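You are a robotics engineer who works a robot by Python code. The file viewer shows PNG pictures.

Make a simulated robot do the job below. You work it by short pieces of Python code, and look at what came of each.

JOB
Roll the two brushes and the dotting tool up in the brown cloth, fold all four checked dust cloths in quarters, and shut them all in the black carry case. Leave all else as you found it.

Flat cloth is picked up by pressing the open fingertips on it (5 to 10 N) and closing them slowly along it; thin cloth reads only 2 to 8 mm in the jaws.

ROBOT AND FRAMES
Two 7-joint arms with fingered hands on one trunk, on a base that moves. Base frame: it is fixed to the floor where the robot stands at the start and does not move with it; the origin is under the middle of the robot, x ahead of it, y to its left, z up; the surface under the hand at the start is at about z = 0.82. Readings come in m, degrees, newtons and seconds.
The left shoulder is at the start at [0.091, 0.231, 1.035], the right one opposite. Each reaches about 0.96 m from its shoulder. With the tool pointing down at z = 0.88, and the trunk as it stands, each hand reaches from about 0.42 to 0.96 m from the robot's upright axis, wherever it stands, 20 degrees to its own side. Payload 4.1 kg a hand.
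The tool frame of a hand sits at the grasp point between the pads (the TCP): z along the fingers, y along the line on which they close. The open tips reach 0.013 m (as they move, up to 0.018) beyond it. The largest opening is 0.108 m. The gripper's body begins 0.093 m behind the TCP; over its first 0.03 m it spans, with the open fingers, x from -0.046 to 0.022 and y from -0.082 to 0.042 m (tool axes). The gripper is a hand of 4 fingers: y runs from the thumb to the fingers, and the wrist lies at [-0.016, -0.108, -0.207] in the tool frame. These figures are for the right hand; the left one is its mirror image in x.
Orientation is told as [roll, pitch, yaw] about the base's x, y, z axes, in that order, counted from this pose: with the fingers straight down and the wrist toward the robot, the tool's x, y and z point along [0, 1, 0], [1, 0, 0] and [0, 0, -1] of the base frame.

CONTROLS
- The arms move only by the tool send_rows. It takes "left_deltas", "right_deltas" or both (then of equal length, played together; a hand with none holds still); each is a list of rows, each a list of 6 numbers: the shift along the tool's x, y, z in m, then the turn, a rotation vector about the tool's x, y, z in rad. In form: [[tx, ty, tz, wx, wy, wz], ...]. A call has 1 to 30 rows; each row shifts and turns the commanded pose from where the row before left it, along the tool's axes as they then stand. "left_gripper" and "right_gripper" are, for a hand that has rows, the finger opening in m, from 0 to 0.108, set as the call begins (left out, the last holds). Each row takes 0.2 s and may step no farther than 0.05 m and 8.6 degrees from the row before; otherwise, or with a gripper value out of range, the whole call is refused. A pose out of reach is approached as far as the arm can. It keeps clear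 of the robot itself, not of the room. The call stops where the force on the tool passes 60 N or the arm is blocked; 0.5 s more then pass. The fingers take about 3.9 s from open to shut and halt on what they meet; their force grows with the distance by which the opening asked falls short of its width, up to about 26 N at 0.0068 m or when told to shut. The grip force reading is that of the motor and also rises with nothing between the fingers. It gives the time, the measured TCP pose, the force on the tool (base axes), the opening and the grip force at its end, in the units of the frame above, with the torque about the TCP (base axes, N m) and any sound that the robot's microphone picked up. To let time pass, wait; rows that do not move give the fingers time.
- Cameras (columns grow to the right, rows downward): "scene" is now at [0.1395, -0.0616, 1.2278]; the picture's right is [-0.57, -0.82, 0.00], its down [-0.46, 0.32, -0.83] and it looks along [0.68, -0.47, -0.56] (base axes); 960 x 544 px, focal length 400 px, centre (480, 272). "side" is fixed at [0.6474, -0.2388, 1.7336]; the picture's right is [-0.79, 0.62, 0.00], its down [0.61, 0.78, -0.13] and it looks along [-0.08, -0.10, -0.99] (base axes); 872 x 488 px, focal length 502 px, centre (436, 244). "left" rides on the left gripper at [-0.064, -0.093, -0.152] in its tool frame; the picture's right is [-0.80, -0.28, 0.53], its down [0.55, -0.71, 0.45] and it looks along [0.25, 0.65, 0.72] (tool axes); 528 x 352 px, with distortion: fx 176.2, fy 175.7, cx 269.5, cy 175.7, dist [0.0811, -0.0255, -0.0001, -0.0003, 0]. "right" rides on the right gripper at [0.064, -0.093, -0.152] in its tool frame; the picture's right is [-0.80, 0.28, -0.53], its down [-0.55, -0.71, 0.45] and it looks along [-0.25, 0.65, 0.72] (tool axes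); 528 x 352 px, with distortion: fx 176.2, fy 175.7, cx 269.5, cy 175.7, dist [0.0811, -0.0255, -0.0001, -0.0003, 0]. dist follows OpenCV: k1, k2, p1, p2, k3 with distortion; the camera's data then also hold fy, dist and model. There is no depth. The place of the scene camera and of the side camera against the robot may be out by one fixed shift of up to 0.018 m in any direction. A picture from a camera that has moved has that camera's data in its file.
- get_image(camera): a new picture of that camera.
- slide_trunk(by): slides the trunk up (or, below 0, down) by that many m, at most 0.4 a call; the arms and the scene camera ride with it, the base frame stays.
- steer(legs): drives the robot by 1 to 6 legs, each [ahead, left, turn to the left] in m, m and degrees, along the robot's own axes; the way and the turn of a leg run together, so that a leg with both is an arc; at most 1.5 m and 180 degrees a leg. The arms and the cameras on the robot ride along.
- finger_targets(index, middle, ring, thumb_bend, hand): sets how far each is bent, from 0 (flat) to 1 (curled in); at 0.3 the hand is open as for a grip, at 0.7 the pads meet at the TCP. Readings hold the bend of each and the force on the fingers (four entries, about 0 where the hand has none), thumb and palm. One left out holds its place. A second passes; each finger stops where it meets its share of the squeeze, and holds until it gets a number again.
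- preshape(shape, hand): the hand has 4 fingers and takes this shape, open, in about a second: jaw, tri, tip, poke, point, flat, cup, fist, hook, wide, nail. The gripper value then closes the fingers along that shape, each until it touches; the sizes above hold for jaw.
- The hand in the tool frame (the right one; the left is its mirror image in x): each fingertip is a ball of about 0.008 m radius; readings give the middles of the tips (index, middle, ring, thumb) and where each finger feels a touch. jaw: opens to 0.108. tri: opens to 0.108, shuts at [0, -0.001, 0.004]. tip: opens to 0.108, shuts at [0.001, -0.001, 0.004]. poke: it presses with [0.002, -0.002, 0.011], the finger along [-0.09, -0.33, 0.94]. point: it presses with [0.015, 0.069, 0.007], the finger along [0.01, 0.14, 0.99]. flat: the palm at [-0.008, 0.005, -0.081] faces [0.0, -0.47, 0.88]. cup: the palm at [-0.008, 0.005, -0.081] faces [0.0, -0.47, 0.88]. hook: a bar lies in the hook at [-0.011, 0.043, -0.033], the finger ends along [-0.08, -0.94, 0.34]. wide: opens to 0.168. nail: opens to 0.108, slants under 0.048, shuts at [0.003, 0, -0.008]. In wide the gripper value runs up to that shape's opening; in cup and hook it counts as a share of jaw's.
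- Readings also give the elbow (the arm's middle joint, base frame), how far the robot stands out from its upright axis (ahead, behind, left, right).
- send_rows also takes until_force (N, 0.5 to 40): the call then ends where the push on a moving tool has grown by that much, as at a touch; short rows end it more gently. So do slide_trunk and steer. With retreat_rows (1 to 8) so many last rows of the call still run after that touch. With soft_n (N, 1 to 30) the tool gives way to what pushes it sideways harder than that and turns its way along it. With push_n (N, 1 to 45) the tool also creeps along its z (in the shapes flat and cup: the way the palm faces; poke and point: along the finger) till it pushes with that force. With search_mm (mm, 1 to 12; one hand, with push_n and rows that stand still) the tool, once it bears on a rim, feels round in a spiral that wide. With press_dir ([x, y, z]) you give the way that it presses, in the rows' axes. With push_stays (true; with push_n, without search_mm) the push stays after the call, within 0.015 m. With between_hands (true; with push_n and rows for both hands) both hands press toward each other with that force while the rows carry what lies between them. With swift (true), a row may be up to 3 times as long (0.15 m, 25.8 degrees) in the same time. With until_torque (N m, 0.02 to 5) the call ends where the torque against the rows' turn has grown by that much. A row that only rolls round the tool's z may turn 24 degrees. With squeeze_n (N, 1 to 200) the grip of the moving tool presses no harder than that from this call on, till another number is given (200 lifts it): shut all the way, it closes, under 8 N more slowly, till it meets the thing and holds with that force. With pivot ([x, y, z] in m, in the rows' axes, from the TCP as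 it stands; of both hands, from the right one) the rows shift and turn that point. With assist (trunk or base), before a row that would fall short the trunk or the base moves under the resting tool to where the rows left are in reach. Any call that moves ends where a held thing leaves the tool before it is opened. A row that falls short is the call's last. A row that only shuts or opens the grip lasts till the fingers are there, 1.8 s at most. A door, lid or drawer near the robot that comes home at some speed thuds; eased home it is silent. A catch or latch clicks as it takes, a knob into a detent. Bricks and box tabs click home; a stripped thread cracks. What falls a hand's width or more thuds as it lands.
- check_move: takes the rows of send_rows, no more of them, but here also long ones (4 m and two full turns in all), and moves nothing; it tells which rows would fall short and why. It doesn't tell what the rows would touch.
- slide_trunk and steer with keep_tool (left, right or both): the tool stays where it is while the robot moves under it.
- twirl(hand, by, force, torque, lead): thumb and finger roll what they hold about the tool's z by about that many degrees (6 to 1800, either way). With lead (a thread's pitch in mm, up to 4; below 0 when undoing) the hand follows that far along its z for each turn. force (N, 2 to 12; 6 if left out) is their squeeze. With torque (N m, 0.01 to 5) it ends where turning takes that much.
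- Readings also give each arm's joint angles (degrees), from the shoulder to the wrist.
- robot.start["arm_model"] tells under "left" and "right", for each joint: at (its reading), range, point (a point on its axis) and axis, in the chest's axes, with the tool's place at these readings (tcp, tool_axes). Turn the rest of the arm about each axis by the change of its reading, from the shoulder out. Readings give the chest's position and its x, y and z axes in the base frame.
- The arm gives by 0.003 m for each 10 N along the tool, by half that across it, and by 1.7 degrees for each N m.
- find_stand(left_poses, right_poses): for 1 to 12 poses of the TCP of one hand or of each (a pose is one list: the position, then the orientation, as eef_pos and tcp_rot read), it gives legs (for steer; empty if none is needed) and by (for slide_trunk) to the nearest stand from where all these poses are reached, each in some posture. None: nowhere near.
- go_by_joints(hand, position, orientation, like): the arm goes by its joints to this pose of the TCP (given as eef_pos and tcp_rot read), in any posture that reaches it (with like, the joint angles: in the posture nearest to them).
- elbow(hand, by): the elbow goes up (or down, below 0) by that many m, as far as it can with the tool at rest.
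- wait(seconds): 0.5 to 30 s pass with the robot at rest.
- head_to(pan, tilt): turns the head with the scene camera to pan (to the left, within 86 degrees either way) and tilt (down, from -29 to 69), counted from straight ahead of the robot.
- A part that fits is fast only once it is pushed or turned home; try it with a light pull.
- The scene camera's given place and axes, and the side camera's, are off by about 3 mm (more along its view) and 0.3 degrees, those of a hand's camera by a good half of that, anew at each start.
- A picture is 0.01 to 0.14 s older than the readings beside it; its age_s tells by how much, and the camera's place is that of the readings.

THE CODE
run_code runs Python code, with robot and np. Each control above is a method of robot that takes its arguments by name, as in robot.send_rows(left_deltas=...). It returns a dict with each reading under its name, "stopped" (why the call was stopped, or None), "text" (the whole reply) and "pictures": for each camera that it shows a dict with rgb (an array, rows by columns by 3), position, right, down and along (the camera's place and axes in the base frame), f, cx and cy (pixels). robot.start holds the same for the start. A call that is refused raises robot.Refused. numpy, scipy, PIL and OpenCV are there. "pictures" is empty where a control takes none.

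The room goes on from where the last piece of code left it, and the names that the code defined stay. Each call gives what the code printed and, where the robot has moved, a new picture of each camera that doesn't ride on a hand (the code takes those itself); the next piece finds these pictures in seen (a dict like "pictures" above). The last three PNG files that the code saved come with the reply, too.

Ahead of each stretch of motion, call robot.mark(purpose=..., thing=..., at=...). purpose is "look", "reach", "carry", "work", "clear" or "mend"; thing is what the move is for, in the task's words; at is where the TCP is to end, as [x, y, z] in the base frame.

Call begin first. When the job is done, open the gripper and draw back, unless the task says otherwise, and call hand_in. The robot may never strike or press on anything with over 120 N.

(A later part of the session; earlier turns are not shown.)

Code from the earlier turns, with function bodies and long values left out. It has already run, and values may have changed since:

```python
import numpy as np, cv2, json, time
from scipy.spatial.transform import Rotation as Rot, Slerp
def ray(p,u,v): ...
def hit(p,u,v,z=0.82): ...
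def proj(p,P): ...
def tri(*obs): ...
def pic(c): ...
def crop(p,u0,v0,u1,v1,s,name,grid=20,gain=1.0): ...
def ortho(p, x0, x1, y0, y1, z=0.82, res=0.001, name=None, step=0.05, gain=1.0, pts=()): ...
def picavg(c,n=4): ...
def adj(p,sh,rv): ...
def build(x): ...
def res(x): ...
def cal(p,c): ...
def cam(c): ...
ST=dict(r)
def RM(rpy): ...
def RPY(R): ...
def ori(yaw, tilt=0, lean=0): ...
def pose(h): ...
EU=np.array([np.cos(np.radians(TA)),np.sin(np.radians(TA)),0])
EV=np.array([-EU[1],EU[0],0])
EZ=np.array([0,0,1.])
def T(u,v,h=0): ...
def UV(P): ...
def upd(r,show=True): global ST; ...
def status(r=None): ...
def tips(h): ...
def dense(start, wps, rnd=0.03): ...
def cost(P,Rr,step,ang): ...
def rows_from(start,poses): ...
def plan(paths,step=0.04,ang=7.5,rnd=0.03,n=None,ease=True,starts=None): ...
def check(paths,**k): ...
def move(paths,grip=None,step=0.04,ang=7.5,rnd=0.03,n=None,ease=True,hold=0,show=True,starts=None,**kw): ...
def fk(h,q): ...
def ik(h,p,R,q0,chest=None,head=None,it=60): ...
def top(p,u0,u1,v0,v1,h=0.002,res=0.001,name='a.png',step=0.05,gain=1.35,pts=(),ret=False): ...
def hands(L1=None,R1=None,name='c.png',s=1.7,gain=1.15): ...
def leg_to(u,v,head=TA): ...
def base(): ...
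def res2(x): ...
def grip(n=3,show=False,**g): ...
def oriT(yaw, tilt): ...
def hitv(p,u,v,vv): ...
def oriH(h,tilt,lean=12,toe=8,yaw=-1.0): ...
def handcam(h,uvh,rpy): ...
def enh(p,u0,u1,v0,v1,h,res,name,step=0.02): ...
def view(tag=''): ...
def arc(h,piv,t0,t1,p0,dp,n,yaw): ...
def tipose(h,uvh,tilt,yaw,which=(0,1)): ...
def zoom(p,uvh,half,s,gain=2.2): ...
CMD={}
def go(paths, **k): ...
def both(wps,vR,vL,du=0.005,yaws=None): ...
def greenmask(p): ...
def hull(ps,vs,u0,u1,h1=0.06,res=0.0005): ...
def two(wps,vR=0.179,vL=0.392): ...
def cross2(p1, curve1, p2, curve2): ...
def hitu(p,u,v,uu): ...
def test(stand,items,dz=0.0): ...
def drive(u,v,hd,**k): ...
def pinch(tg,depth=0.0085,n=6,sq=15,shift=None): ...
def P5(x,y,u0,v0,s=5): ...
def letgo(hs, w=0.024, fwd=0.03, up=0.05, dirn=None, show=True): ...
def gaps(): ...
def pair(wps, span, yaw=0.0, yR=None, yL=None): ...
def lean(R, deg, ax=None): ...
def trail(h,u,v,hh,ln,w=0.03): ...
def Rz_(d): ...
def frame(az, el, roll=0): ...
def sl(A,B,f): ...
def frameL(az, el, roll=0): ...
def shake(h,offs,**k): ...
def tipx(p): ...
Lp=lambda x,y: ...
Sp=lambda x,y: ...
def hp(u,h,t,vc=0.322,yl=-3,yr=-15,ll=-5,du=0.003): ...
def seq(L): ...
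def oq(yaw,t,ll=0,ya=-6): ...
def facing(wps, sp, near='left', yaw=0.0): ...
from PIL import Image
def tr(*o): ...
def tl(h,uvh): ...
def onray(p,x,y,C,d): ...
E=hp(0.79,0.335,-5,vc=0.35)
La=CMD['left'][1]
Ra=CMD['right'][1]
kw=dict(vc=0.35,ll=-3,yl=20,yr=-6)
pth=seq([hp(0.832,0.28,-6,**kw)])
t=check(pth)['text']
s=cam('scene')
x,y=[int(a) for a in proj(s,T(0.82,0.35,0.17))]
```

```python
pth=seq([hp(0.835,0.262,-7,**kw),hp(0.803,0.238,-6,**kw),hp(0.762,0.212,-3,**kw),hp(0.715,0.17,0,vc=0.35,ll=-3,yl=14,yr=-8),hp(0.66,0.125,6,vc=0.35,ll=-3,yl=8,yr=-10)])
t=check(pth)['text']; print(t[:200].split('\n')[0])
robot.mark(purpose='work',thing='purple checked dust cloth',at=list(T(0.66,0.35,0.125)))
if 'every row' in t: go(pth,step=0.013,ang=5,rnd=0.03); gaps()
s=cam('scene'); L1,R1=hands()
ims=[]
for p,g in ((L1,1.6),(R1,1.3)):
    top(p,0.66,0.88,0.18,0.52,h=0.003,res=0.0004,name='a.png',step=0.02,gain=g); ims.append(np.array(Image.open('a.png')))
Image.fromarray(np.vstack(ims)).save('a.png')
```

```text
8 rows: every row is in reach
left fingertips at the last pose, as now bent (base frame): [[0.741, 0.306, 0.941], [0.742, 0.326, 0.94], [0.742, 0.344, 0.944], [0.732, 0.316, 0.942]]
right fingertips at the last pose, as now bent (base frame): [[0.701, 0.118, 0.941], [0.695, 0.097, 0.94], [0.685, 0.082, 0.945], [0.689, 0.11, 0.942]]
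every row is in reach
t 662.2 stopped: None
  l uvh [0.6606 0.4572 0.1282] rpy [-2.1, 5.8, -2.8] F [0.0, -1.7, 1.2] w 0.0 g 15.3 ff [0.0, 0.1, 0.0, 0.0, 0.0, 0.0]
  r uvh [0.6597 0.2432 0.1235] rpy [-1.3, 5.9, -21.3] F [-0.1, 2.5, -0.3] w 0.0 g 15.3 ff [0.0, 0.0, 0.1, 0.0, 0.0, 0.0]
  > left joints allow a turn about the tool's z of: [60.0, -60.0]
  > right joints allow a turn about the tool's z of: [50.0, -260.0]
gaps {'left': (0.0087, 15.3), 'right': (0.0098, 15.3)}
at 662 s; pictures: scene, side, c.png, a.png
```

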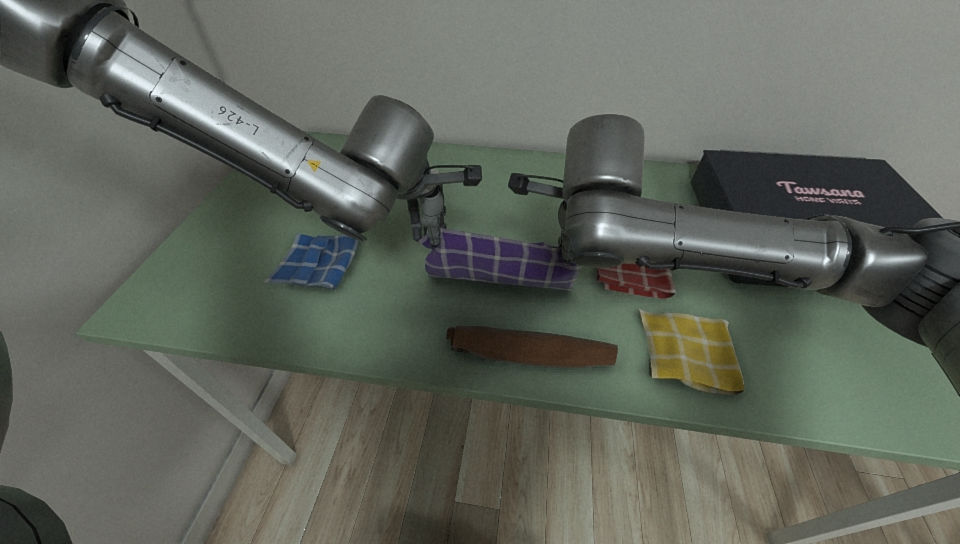

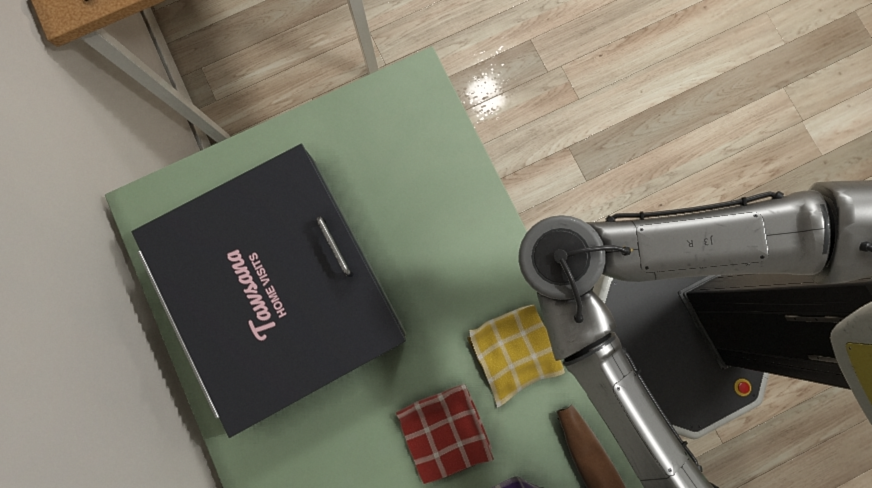

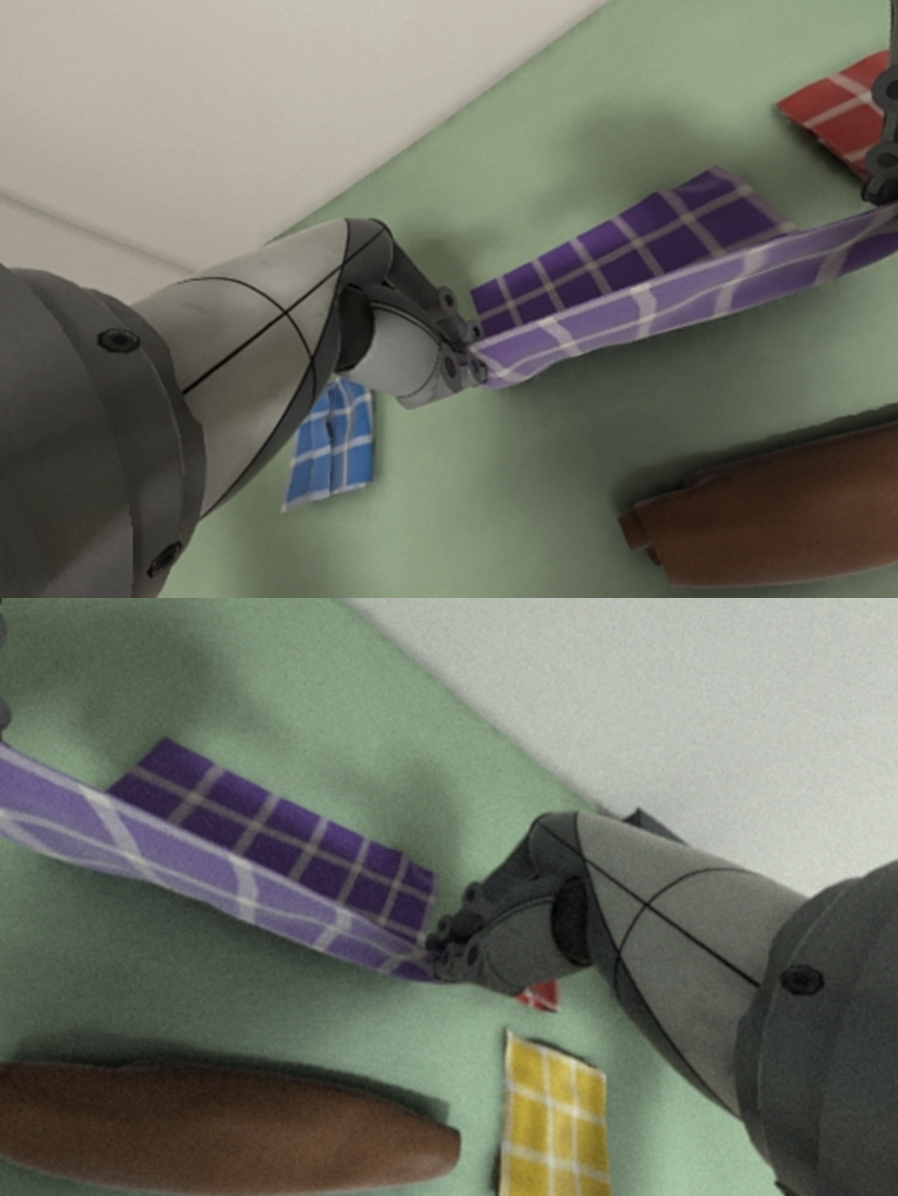

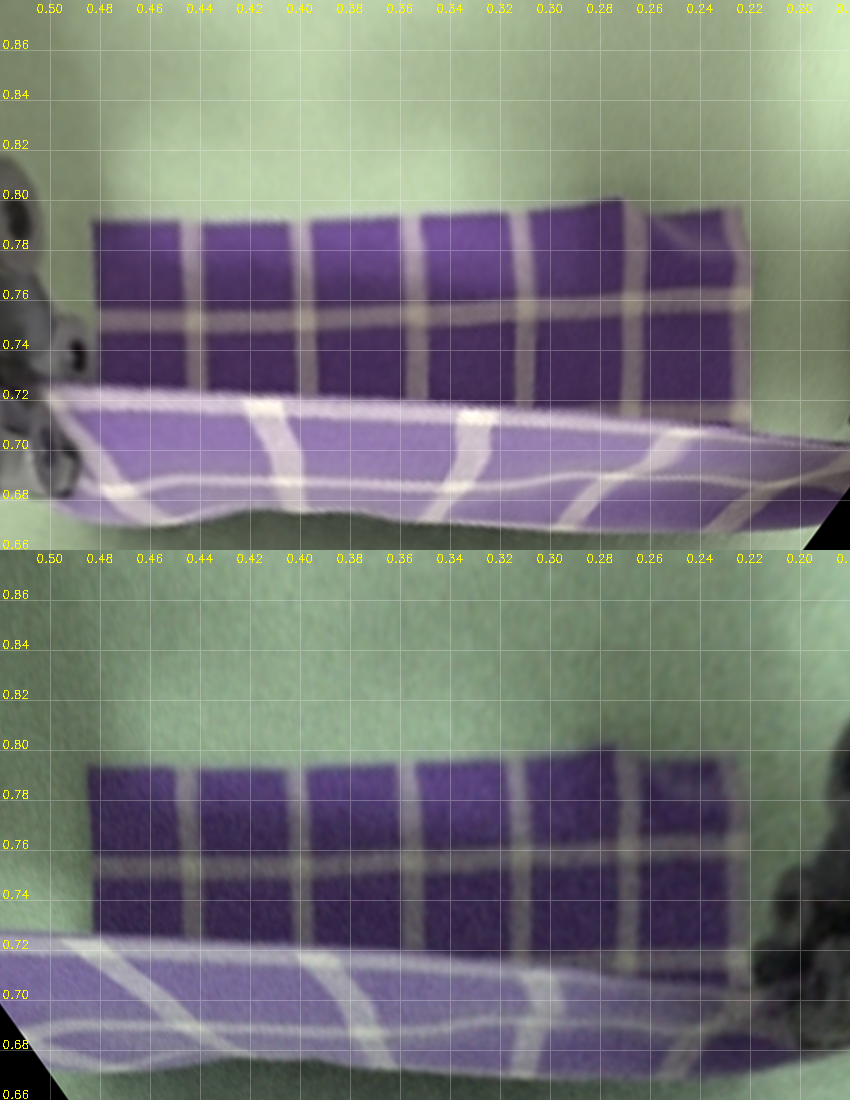

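```python
k2=dict(ll=-3,yl=3,yr=-12,vc=0.351)
pth=seq([hp(0.692,0.11,14,du=0,**k2),hp(0.728,0.084,24,du=-0.004,**k2),hp(0.759,0.052,34,du=-0.007,**k2),hp(0.774,0.023,40,du=-0.008,**k2)])
t=check(pth)['text']; print(t[:500])
robot.mark(purpose='work',thing='purple checked dust cloth',at=list(T(0.774,0.351,0.023)))
if 'every row' in t: go(pth,step=0.013,ang=5,rnd=0.03); gaps()
s=cam('scene'); L1,R1=hands()
ims=[]
for p,g in ((L1,1.6),(R1,1.3)):
    top(p,0.62,0.84,0.18,0.52,h=0.008,res=0.0004,name='a.png',step=0.02,gain=g); ims.append(np.array(Image.open('a.png')))
Image.fromarray(np.vstack(ims)).save('a.png')
```

```text
6 rows: every row is in reach
left fingertips at the last pose, as now bent (base frame): [[0.84, 0.288, 0.839], [0.842, 0.308, 0.839], [0.845, 0.326, 0.843], [0.834, 0.298, 0.845]]
right fingertips at the last pose, as now bent (base frame): [[0.811, 0.097, 0.837], [0.803, 0.076, 0.839], [0.797, 0.061, 0.847], [0.801, 0.09, 0.844]]
every row is in reach
left fingertips at the last pose, as now bent (base frame): [[0.84, 0.288, 0.839], [0.842, 0.308, 0.839], [0.845, 0.326, 0.843], [0.834, 0.298, 0.845]]
right fingertips at the last pose, as now bent (base frame): [[0.811, 0.097, 0.837], [0.803, 0.076, 0.839], [0.797, 0.061, 0.847], [0.801, 0.09, 0.844]]
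t 665.7 stopped: None
  l uvh [0.7637 0.4593 0.0266] rpy [-0.3, 39.7, -7.0] F [-2.5, -2.5, -2.7] w 0.0 g 14.8 ff [0.0, 0.0, 0.0, 0.0, 0.0, 0.0]
  r uvh [0.7741 0.2442 0.0212] rpy [-10.1, 39.1, -27.1] F [-1.3, 6.0, -1.2] w 0.0 g 15.0 ff [0.0, 0.0, 0.1, 0.0, 0.0, 0.1]
  > left joints allow a turn about the tool's z of: [60.0, -40.0]
  > right joints allow a turn about the tool's z of: [20.0, -60.0]
gaps {'left': (0.0095, 14.8), 'right': (0.0095, 15.0)}
at 666 s; pictures: scene, side, c.png, a.png
```

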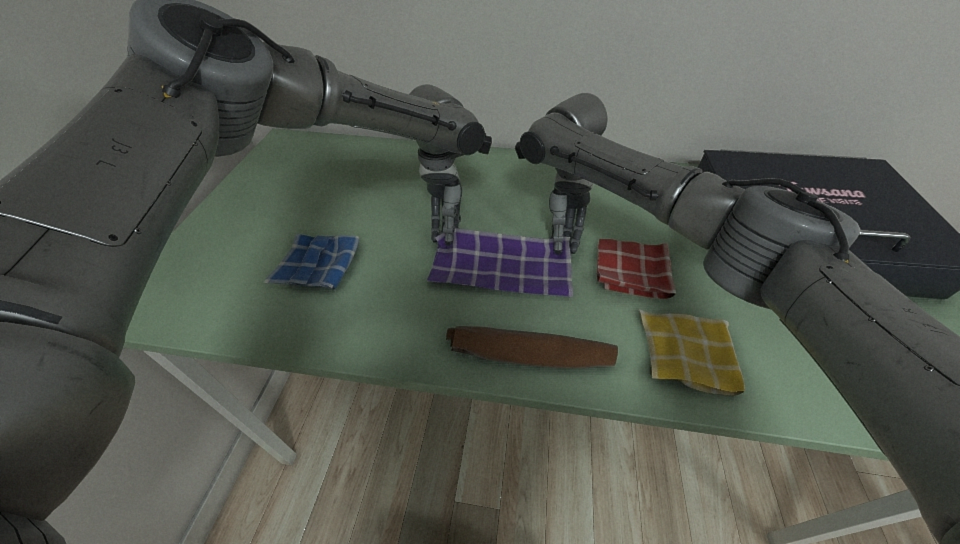

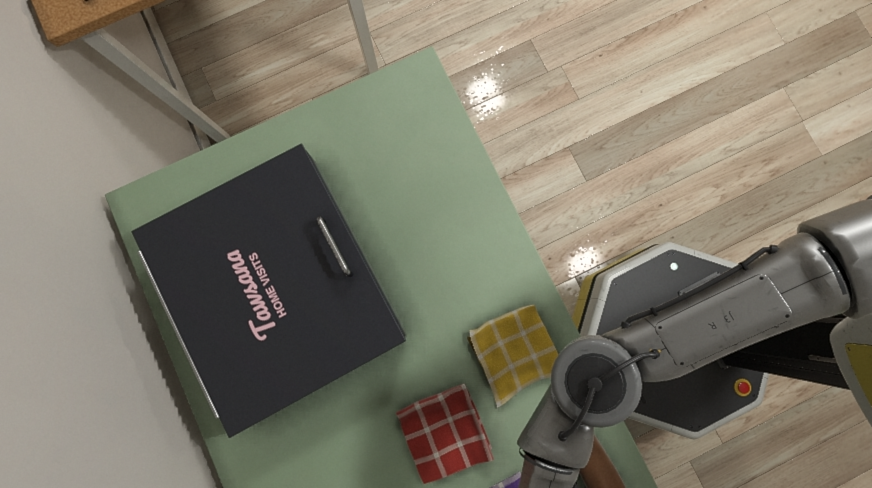

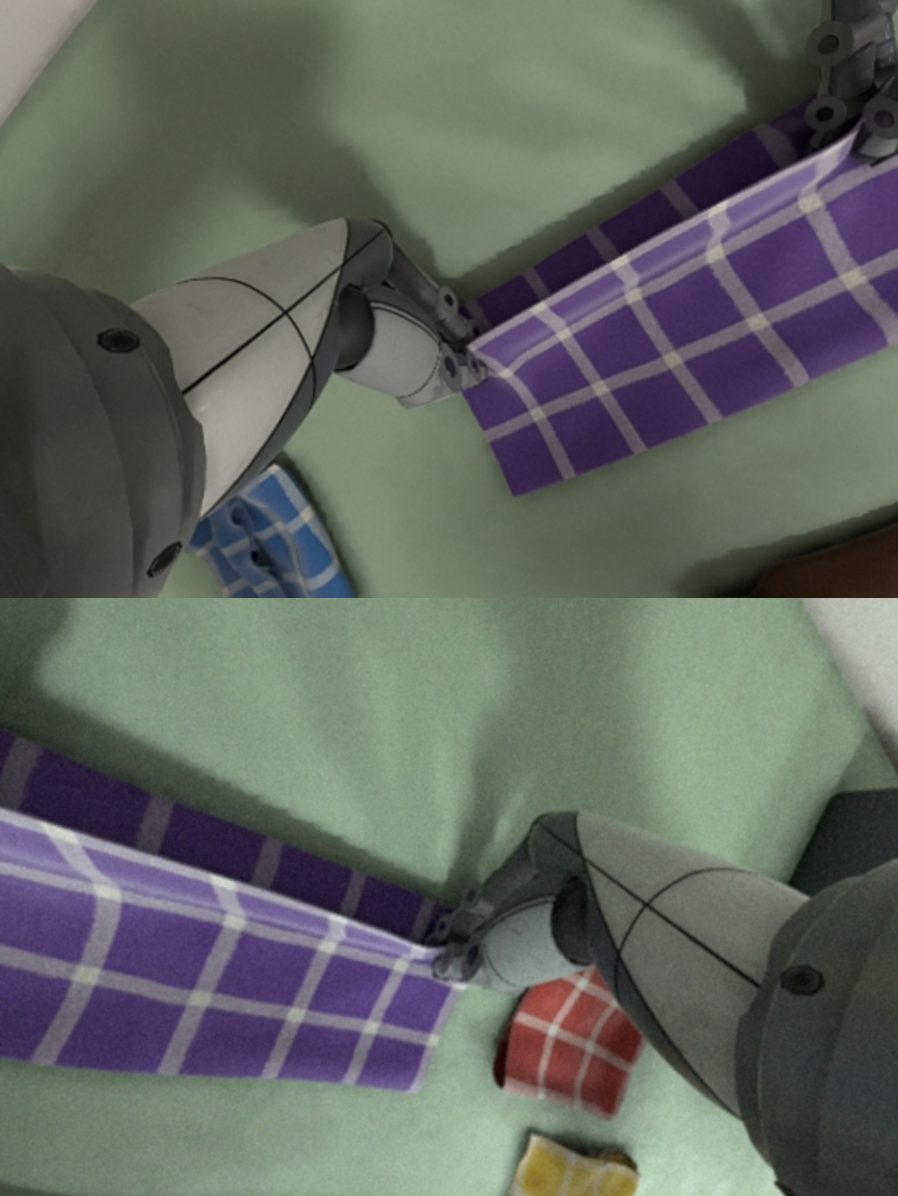

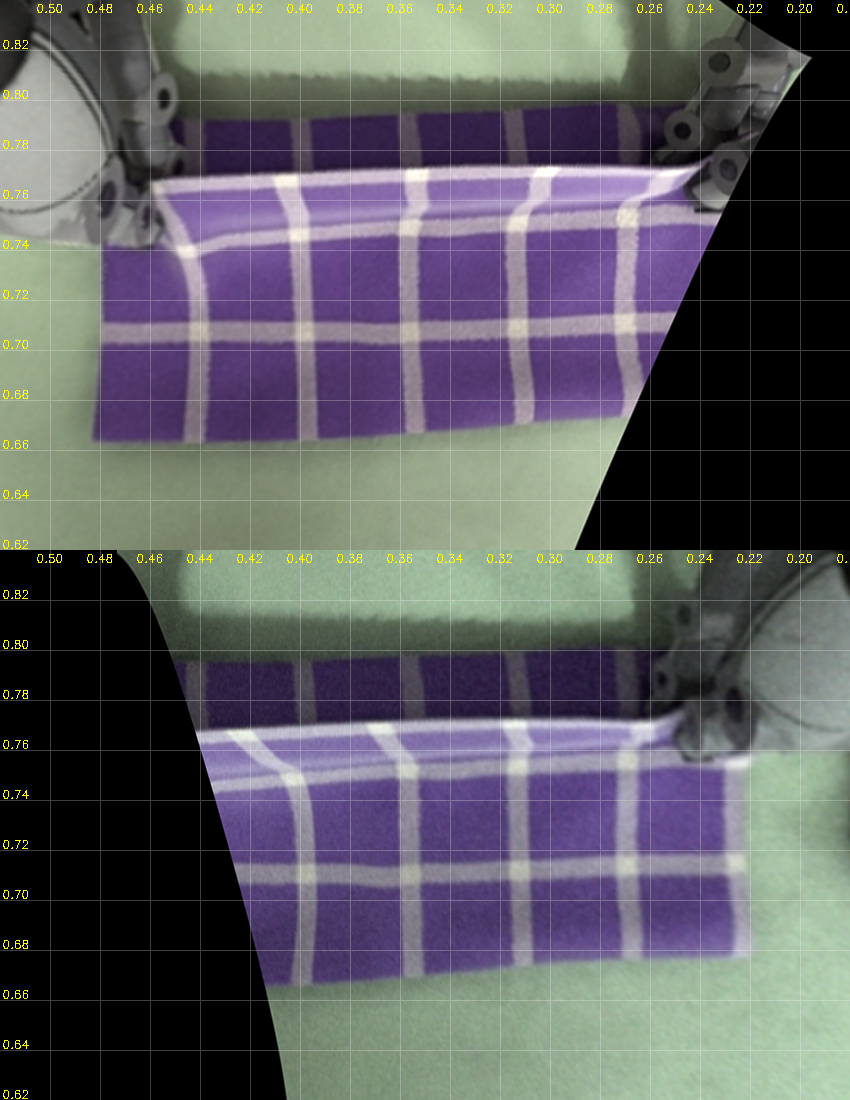

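```python
robot.mark(purpose='clear',thing='purple checked dust cloth',at=list(T(0.815,0.351,0.075)))
a={};b={}
for h in ('left','right'):
    p,R=CMD[h]; y=R[:,1]; q=p-y*0.009
    Q=Rot.from_rotvec(np.radians(-12)*EV).as_matrix()
    a[h]=[(q,R)]; b[h]=[(q+EU*0.028+EZ*0.004,R),(q+EU*0.048+EZ*0.048,Q@R)]
t=check(b)['text']; print(t[:300].split('\n')[0])
go(a,n=5,ease=False,grip={'left':0.022,'right':0.022},show=False)
go(b,step=0.012,rnd=0.015)
s=cam('scene'); L1,R1=hands()
ims=[]
for p,g in ((s,1.8),(L1,1.6),(R1,1.3)):
    top(p,0.64,0.83,0.18,0.52,h=0.006,res=0.0005,name='a.png',step=0.02,gain=g); ims.append(np.array(Image.open('a.png')))
Image.fromarray(np.vstack(ims)).save('a.png')
```

```text
4 rows: every row is in reach
left fingertips at the last pose, as now bent (base frame): [[0.881, 0.279, 0.893], [0.883, 0.299, 0.893], [0.886, 0.317, 0.897], [0.874, 0.289, 0.898]]
right fingertips at the last pose, as now bent (base frame): [[0.852, 0.09, 0.891], [0.845, 0.07, 0.892], [0.837, 0.055, 0.899], [0.841, 0.084, 0.897]]
every row is in reach
t 669.3 stopped: None
  l uvh [0.8055 0.4589 0.0807] rpy [-1.0, 28.0, -7.5] F [-3.1, -0.6, -3.2] w 0.0223 g 0.1 ff [0.1, 0.0, 0.0, 0.0, 0.1, 0.0]
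  r uvh [0.816  0.2463 0.0749] rpy [-6.3, 27.3, -24.8] F [-1.9, 1.8, -1.9] w 0.0232 g 0.0 ff [0.0, 0.1, 0.0, 0.1, 0.0, 0.0]
  > left joints allow a turn about the tool's z of: [70.0, -40.0]
  > right joints allow a turn about the tool's z of: [30.0, -70.0]
at 669 s; pictures: scene, side, c.png, a.png
```

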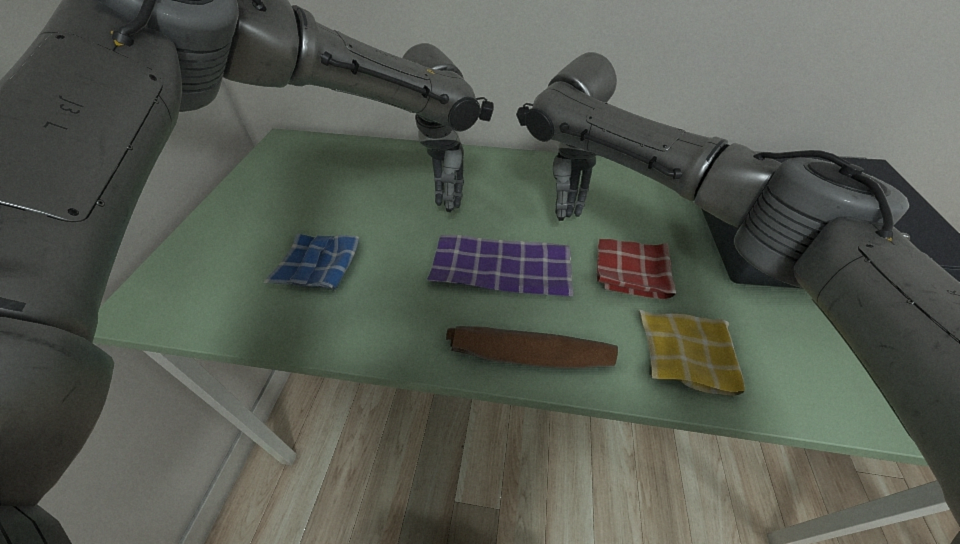

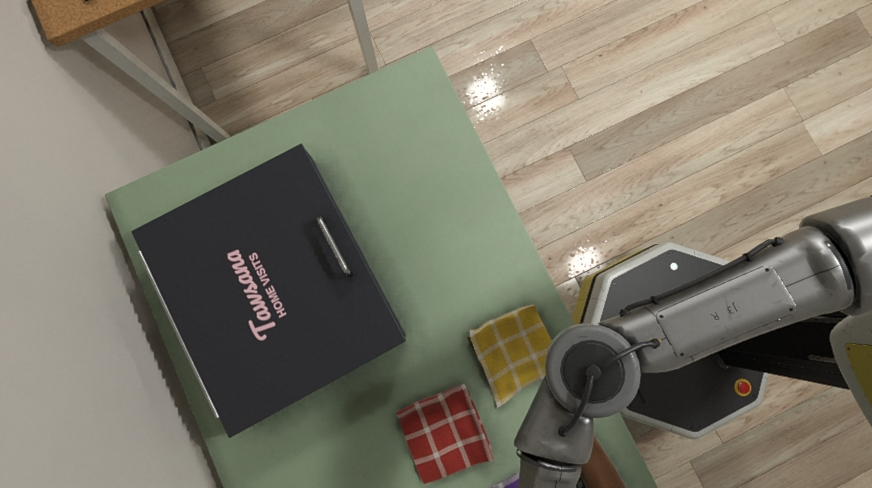

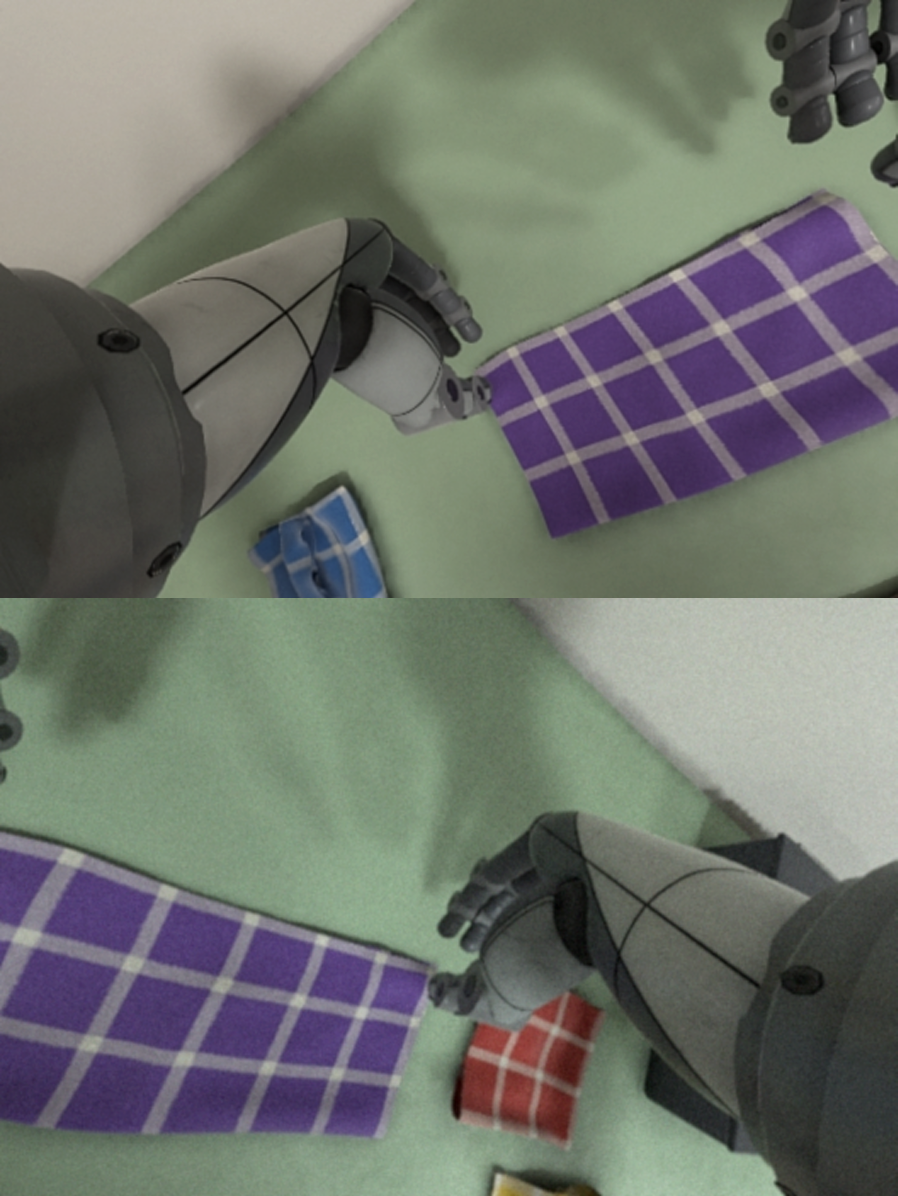

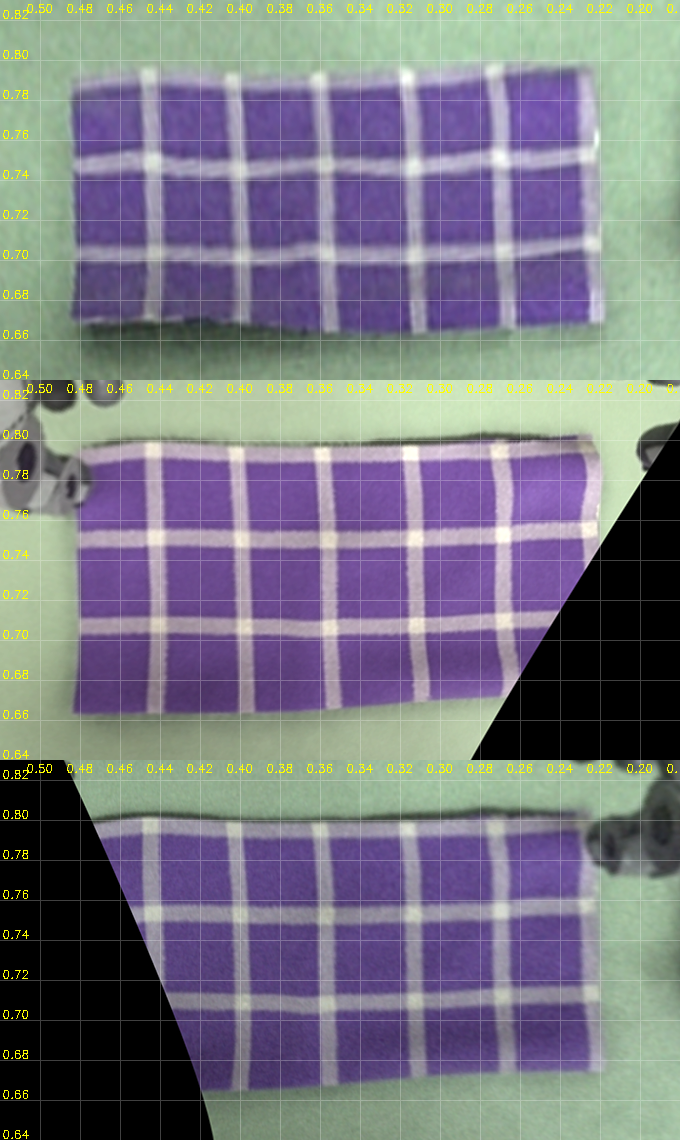

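```python
F=facing([(0.7335,0.352,0.04,0)],0.093,yaw=1.5)
La=CMD['left'][1]; Ra=CMD['right'][1]; Lf=F['left'][0][1]; Rf=F['right'][0][1]
pth={'left':[(T(0.745,0.44,0.095),sl(La,Lf,0.4)),(T(0.695,0.40,0.08),sl(La,Lf,0.85)),F['left'][0]],
     'right':[(T(0.805,0.255,0.095),sl(Ra,Rf,0.4)),(T(0.79,0.295,0.08),sl(Ra,Rf,0.85)),F['right'][0]]}
t=check(pth)['text']; print(t[:300].split('\n')[0])
robot.mark(purpose='reach',thing='purple checked dust cloth',at=list(T(0.78,0.353,0.008)))
if 'every row' in t:
    go(pth,grip={'left':0.039,'right':0.039},step=0.03,rnd=0.04,show=False)
    l=UV(F['left'][0][0]); r=UV(F['right'][0][0])
    pinch({'left':(l[0],l[1],Lf),'right':(r[0],r[1],Rf)},depth=0.0078,n=9)
g=gaps()
if min(np.array(ST[h+'_fingertips'])[:2,1].mean()-np.array(ST[h+'_fingertips'])[3,1] for h in ('left','right'))>0.014:
    pth=facing([(0.7335,0.355,0.07,0),(0.735,0.375,0.135,0),(0.737,0.405,0.153,-3)],0.094,yaw=1.5)
    robot.mark(purpose='work',thing='purple checked dust cloth',at=list(T(0.784,0.405,0.153)))
    print(check(pth)['text'][:40])
    go(pth,step=0.016,rnd=0.04); gaps()
s=cam('scene'); L1,R1=hands()
x,y=[int(a) for a in proj(s,T(0.73,0.40,0.07))]
crop(s,x-80,max(0,y-70),x+80,y+70,6,'a.png',gain=1.7)
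```

```text
16 rows: every row is in reach
left fingertips at the last pose, as now bent (base frame): [[0.731, 0.191, 0.854], [0.749, 0.189, 0.854], [0.767, 0.185, 0.86], [0.747, 0.228, 0.856]]
right fingertips at the last pose, as now bent (base frame): [[0.828, 0.213, 0.857], [0.847, 0.21, 0.857], [0.864, 0.207, 0.86], [0.831, 0.173, 0.858]]
every row is in reach
t 674.8 stopped: None
  l uvh [0.6856 0.3517 0.0136] rpy [0.4, 0.0, -99.4] F [-0.8, -1.7, 4.5] w 0.0381 g 0.1 ff [0.0, 0.0, 0.0, 0.1, 0.0, 0.0]
  r uvh [0.78   0.3545 0.0135] rpy [-0.1, 0.1, 80.0] F [0.3, -1.5, 13.7] w 0.0397 g 0.0 ff [0.1, 0.0, 0.1, 0.0, 0.1, 0.0]
  > left joints allow a turn about the tool's z of: [60.0, 0.0]
  > right joints allow a turn about the tool's z of: [80.0, -20.0]
t 679.1 stopped: None
  l uvh [0.6866 0.3515 0.0135] rpy [0.5, 0.2, -99.4] F [0.1, -0.3, 4.4] w 0.0 g 14.5 ff [0.1, 0.1, 0.1, 0.0, 0.0, 0.0]
  r uvh [0.7804 0.3538 0.0139] rpy [-0.3, 0.2, 80.0] F [0.3, -3.7, 13.5] w 0.0012 g 14.7 ff [0.0, 0.0, 0.1, 0.0, 0.0, 0.0]
  > left joints allow a turn about the tool's z of: [60.0, 0.0]
  > right joints allow a turn about the tool's z of: [80.0, -20.0]
  gap left 0.0156
  gap right 0.018
gaps {'left': (0.0156, 14.5), 'right': (0.018, 14.7)}
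5 rows: every row is in reach
left fingertips at the last pose, as now bent (base frame): [[0.746, 0.258, 0.965], [0.764, 0.254, 0.966], [0.784, 0.254, 0.97], [0.757, 0.271, 0.968]]
right fingertips at the last pose, as now bent (base frame): [[0.841, 0.251, 0.964], [0.86, 0.247, 0.962], [0.876, 0.24, 0.966], [0.847, 0.232, 0.963]]
every row is in reach
left fingertips at
t 682.2 stopped: None
  l uvh [0.6879 0.4049 0.1558] rpy [0.1, 3.3, -99.6] F [-1.9, -2.4, -2.9] w 0.0 g 15.1 ff [0.1, 0.1, 0.0, 0.0, 0.1, 0.1]
  r uvh [0.7843 0.4075 0.1519] rpy [0.2, -3.0, 80.0] F [2.4, 0.0, -2.4] w 0.0 g 15.2 ff [0.0, 0.0, 0.0, 0.0, 0.0, 0.1]
  > left joints allow a turn about the tool's z of: [70.0, -20.0]
  > right joints allow a turn about the tool's z of: [80.0, -20.0]
gaps {'left': (0.0163, 15.1), 'right': (0.0169, 15.2)}
at 683 s; pictures: scene, side, c.png, a.png
```

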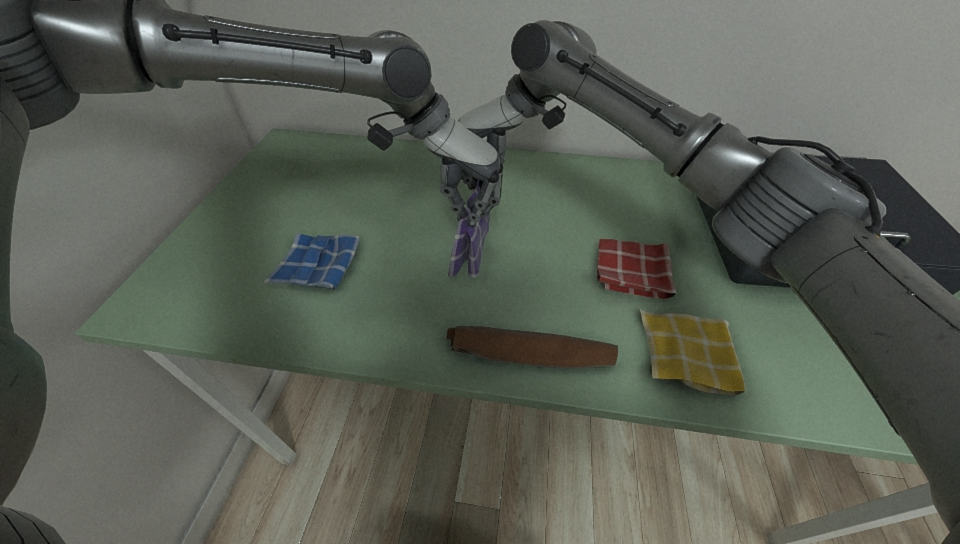

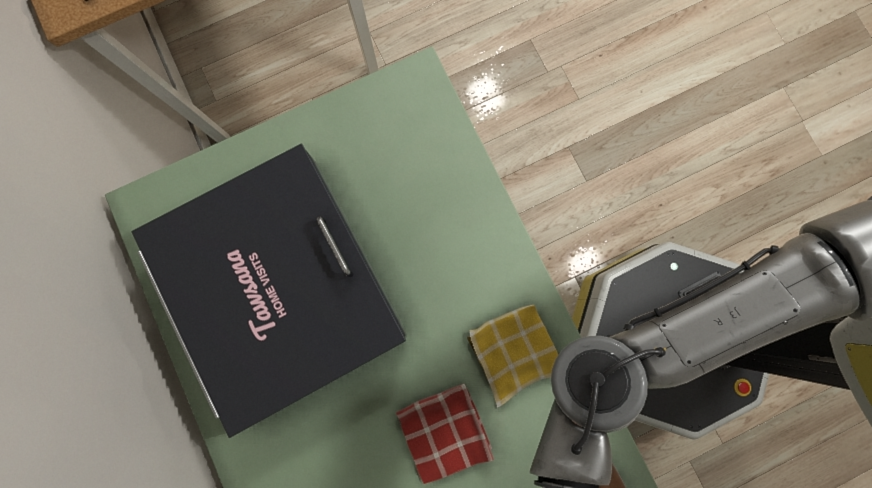

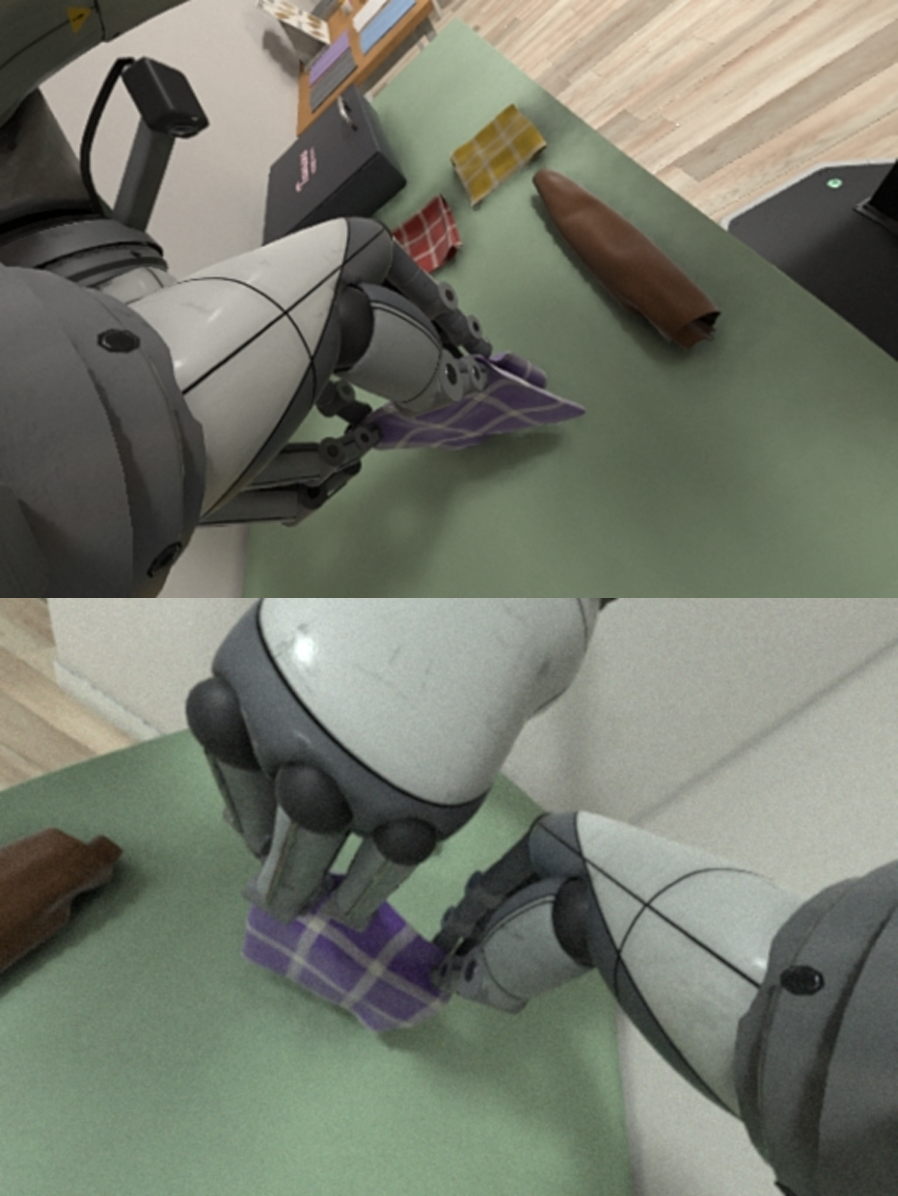

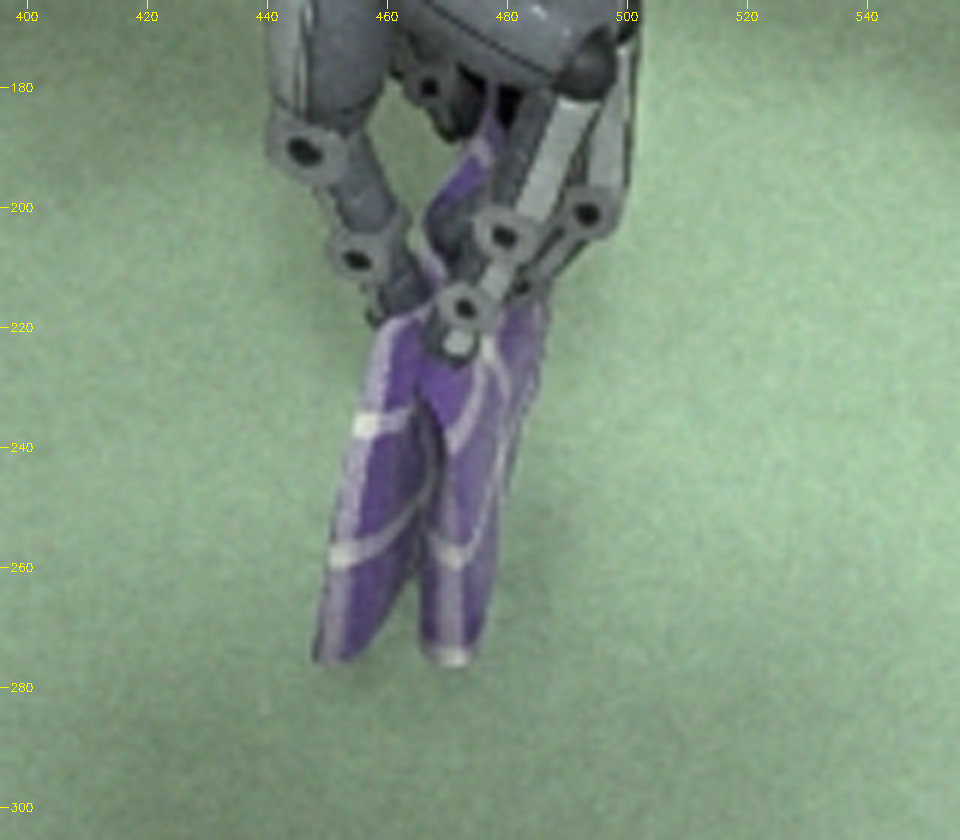

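```python
pth=facing([(0.737,0.385,0.136,-7),(0.737,0.345,0.113,-12),(0.737,0.30,0.08,-16),(0.737,0.262,0.046,-19),(0.737,0.232,0.026,-20)],0.094,yaw=1)
t=check(pth)['text']; print(t[:400])
robot.mark(purpose='work',thing='purple checked dust cloth',at=list(T(0.784,0.232,0.026)))
if 'every row' in t: go(pth,step=0.013,rnd=0.04); gaps()
s=cam('scene'); sd=cam('side'); L1,R1=hands()
x,y=[int(a) for a in proj(s,T(0.74,0.29,0.01))]
crop(s,x-70,max(0,y-50),x+70,y+50,6,'a.png',gain=1.7)
```

```text
7 rows: every row is in reach
left fingertips at the last pose, as now bent (base frame): [[0.712, 0.089, 0.84], [0.731, 0.085, 0.84], [0.75, 0.083, 0.846], [0.724, 0.101, 0.847]]
right fingertips at the last pose, as now bent (base frame): [[0.808, 0.081, 0.845], [0.825, 0.078, 0.844], [0.842, 0.069, 0.847], [0.813, 0.063, 0.838]]
every row is in reach
left fingertips at the last pose, as now bent (base frame): [[0.712, 0.089, 0.84], [0.731, 0.085, 0.84], [0.75, 0.083, 0.846], [0.724, 0.101, 0.847]]
right fingertips at the last pose, as now bent (base frame): [[0.808, 0.081, 0.845], [0.825, 0.078, 0.844], [0.842, 0.069, 0.847], [0.813, 0.063, 0.838]]
t 689.0 stopped: None
  l uvh [0.6895 0.2316 0.0278] rpy [0.1, 20.4, -100.1] F [-1.2, -2.4, -3.3] w 0.0 g 14.9 ff [0.0, 0.0, 0.0, 0.1, 0.0, 0.0]
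  r uvh [0.7836 0.2335 0.0249] rpy [0.2, -19.9, 79.4] F [2.4, -1.3, -1.2] w 0.0 g 15.6 ff [0.0, 0.0, 0.0, 0.0, 0.0, 0.0]
  > left joints allow a turn about the tool's z of: [50.0, -130.0]
  > right joints allow a turn about the tool's z of: [80.0, -30.0]
gaps {'left': (0.0163, 14.9), 'right': (0.0165, 15.6)}
at 689 s; pictures: scene, side, c.png, a.png
```

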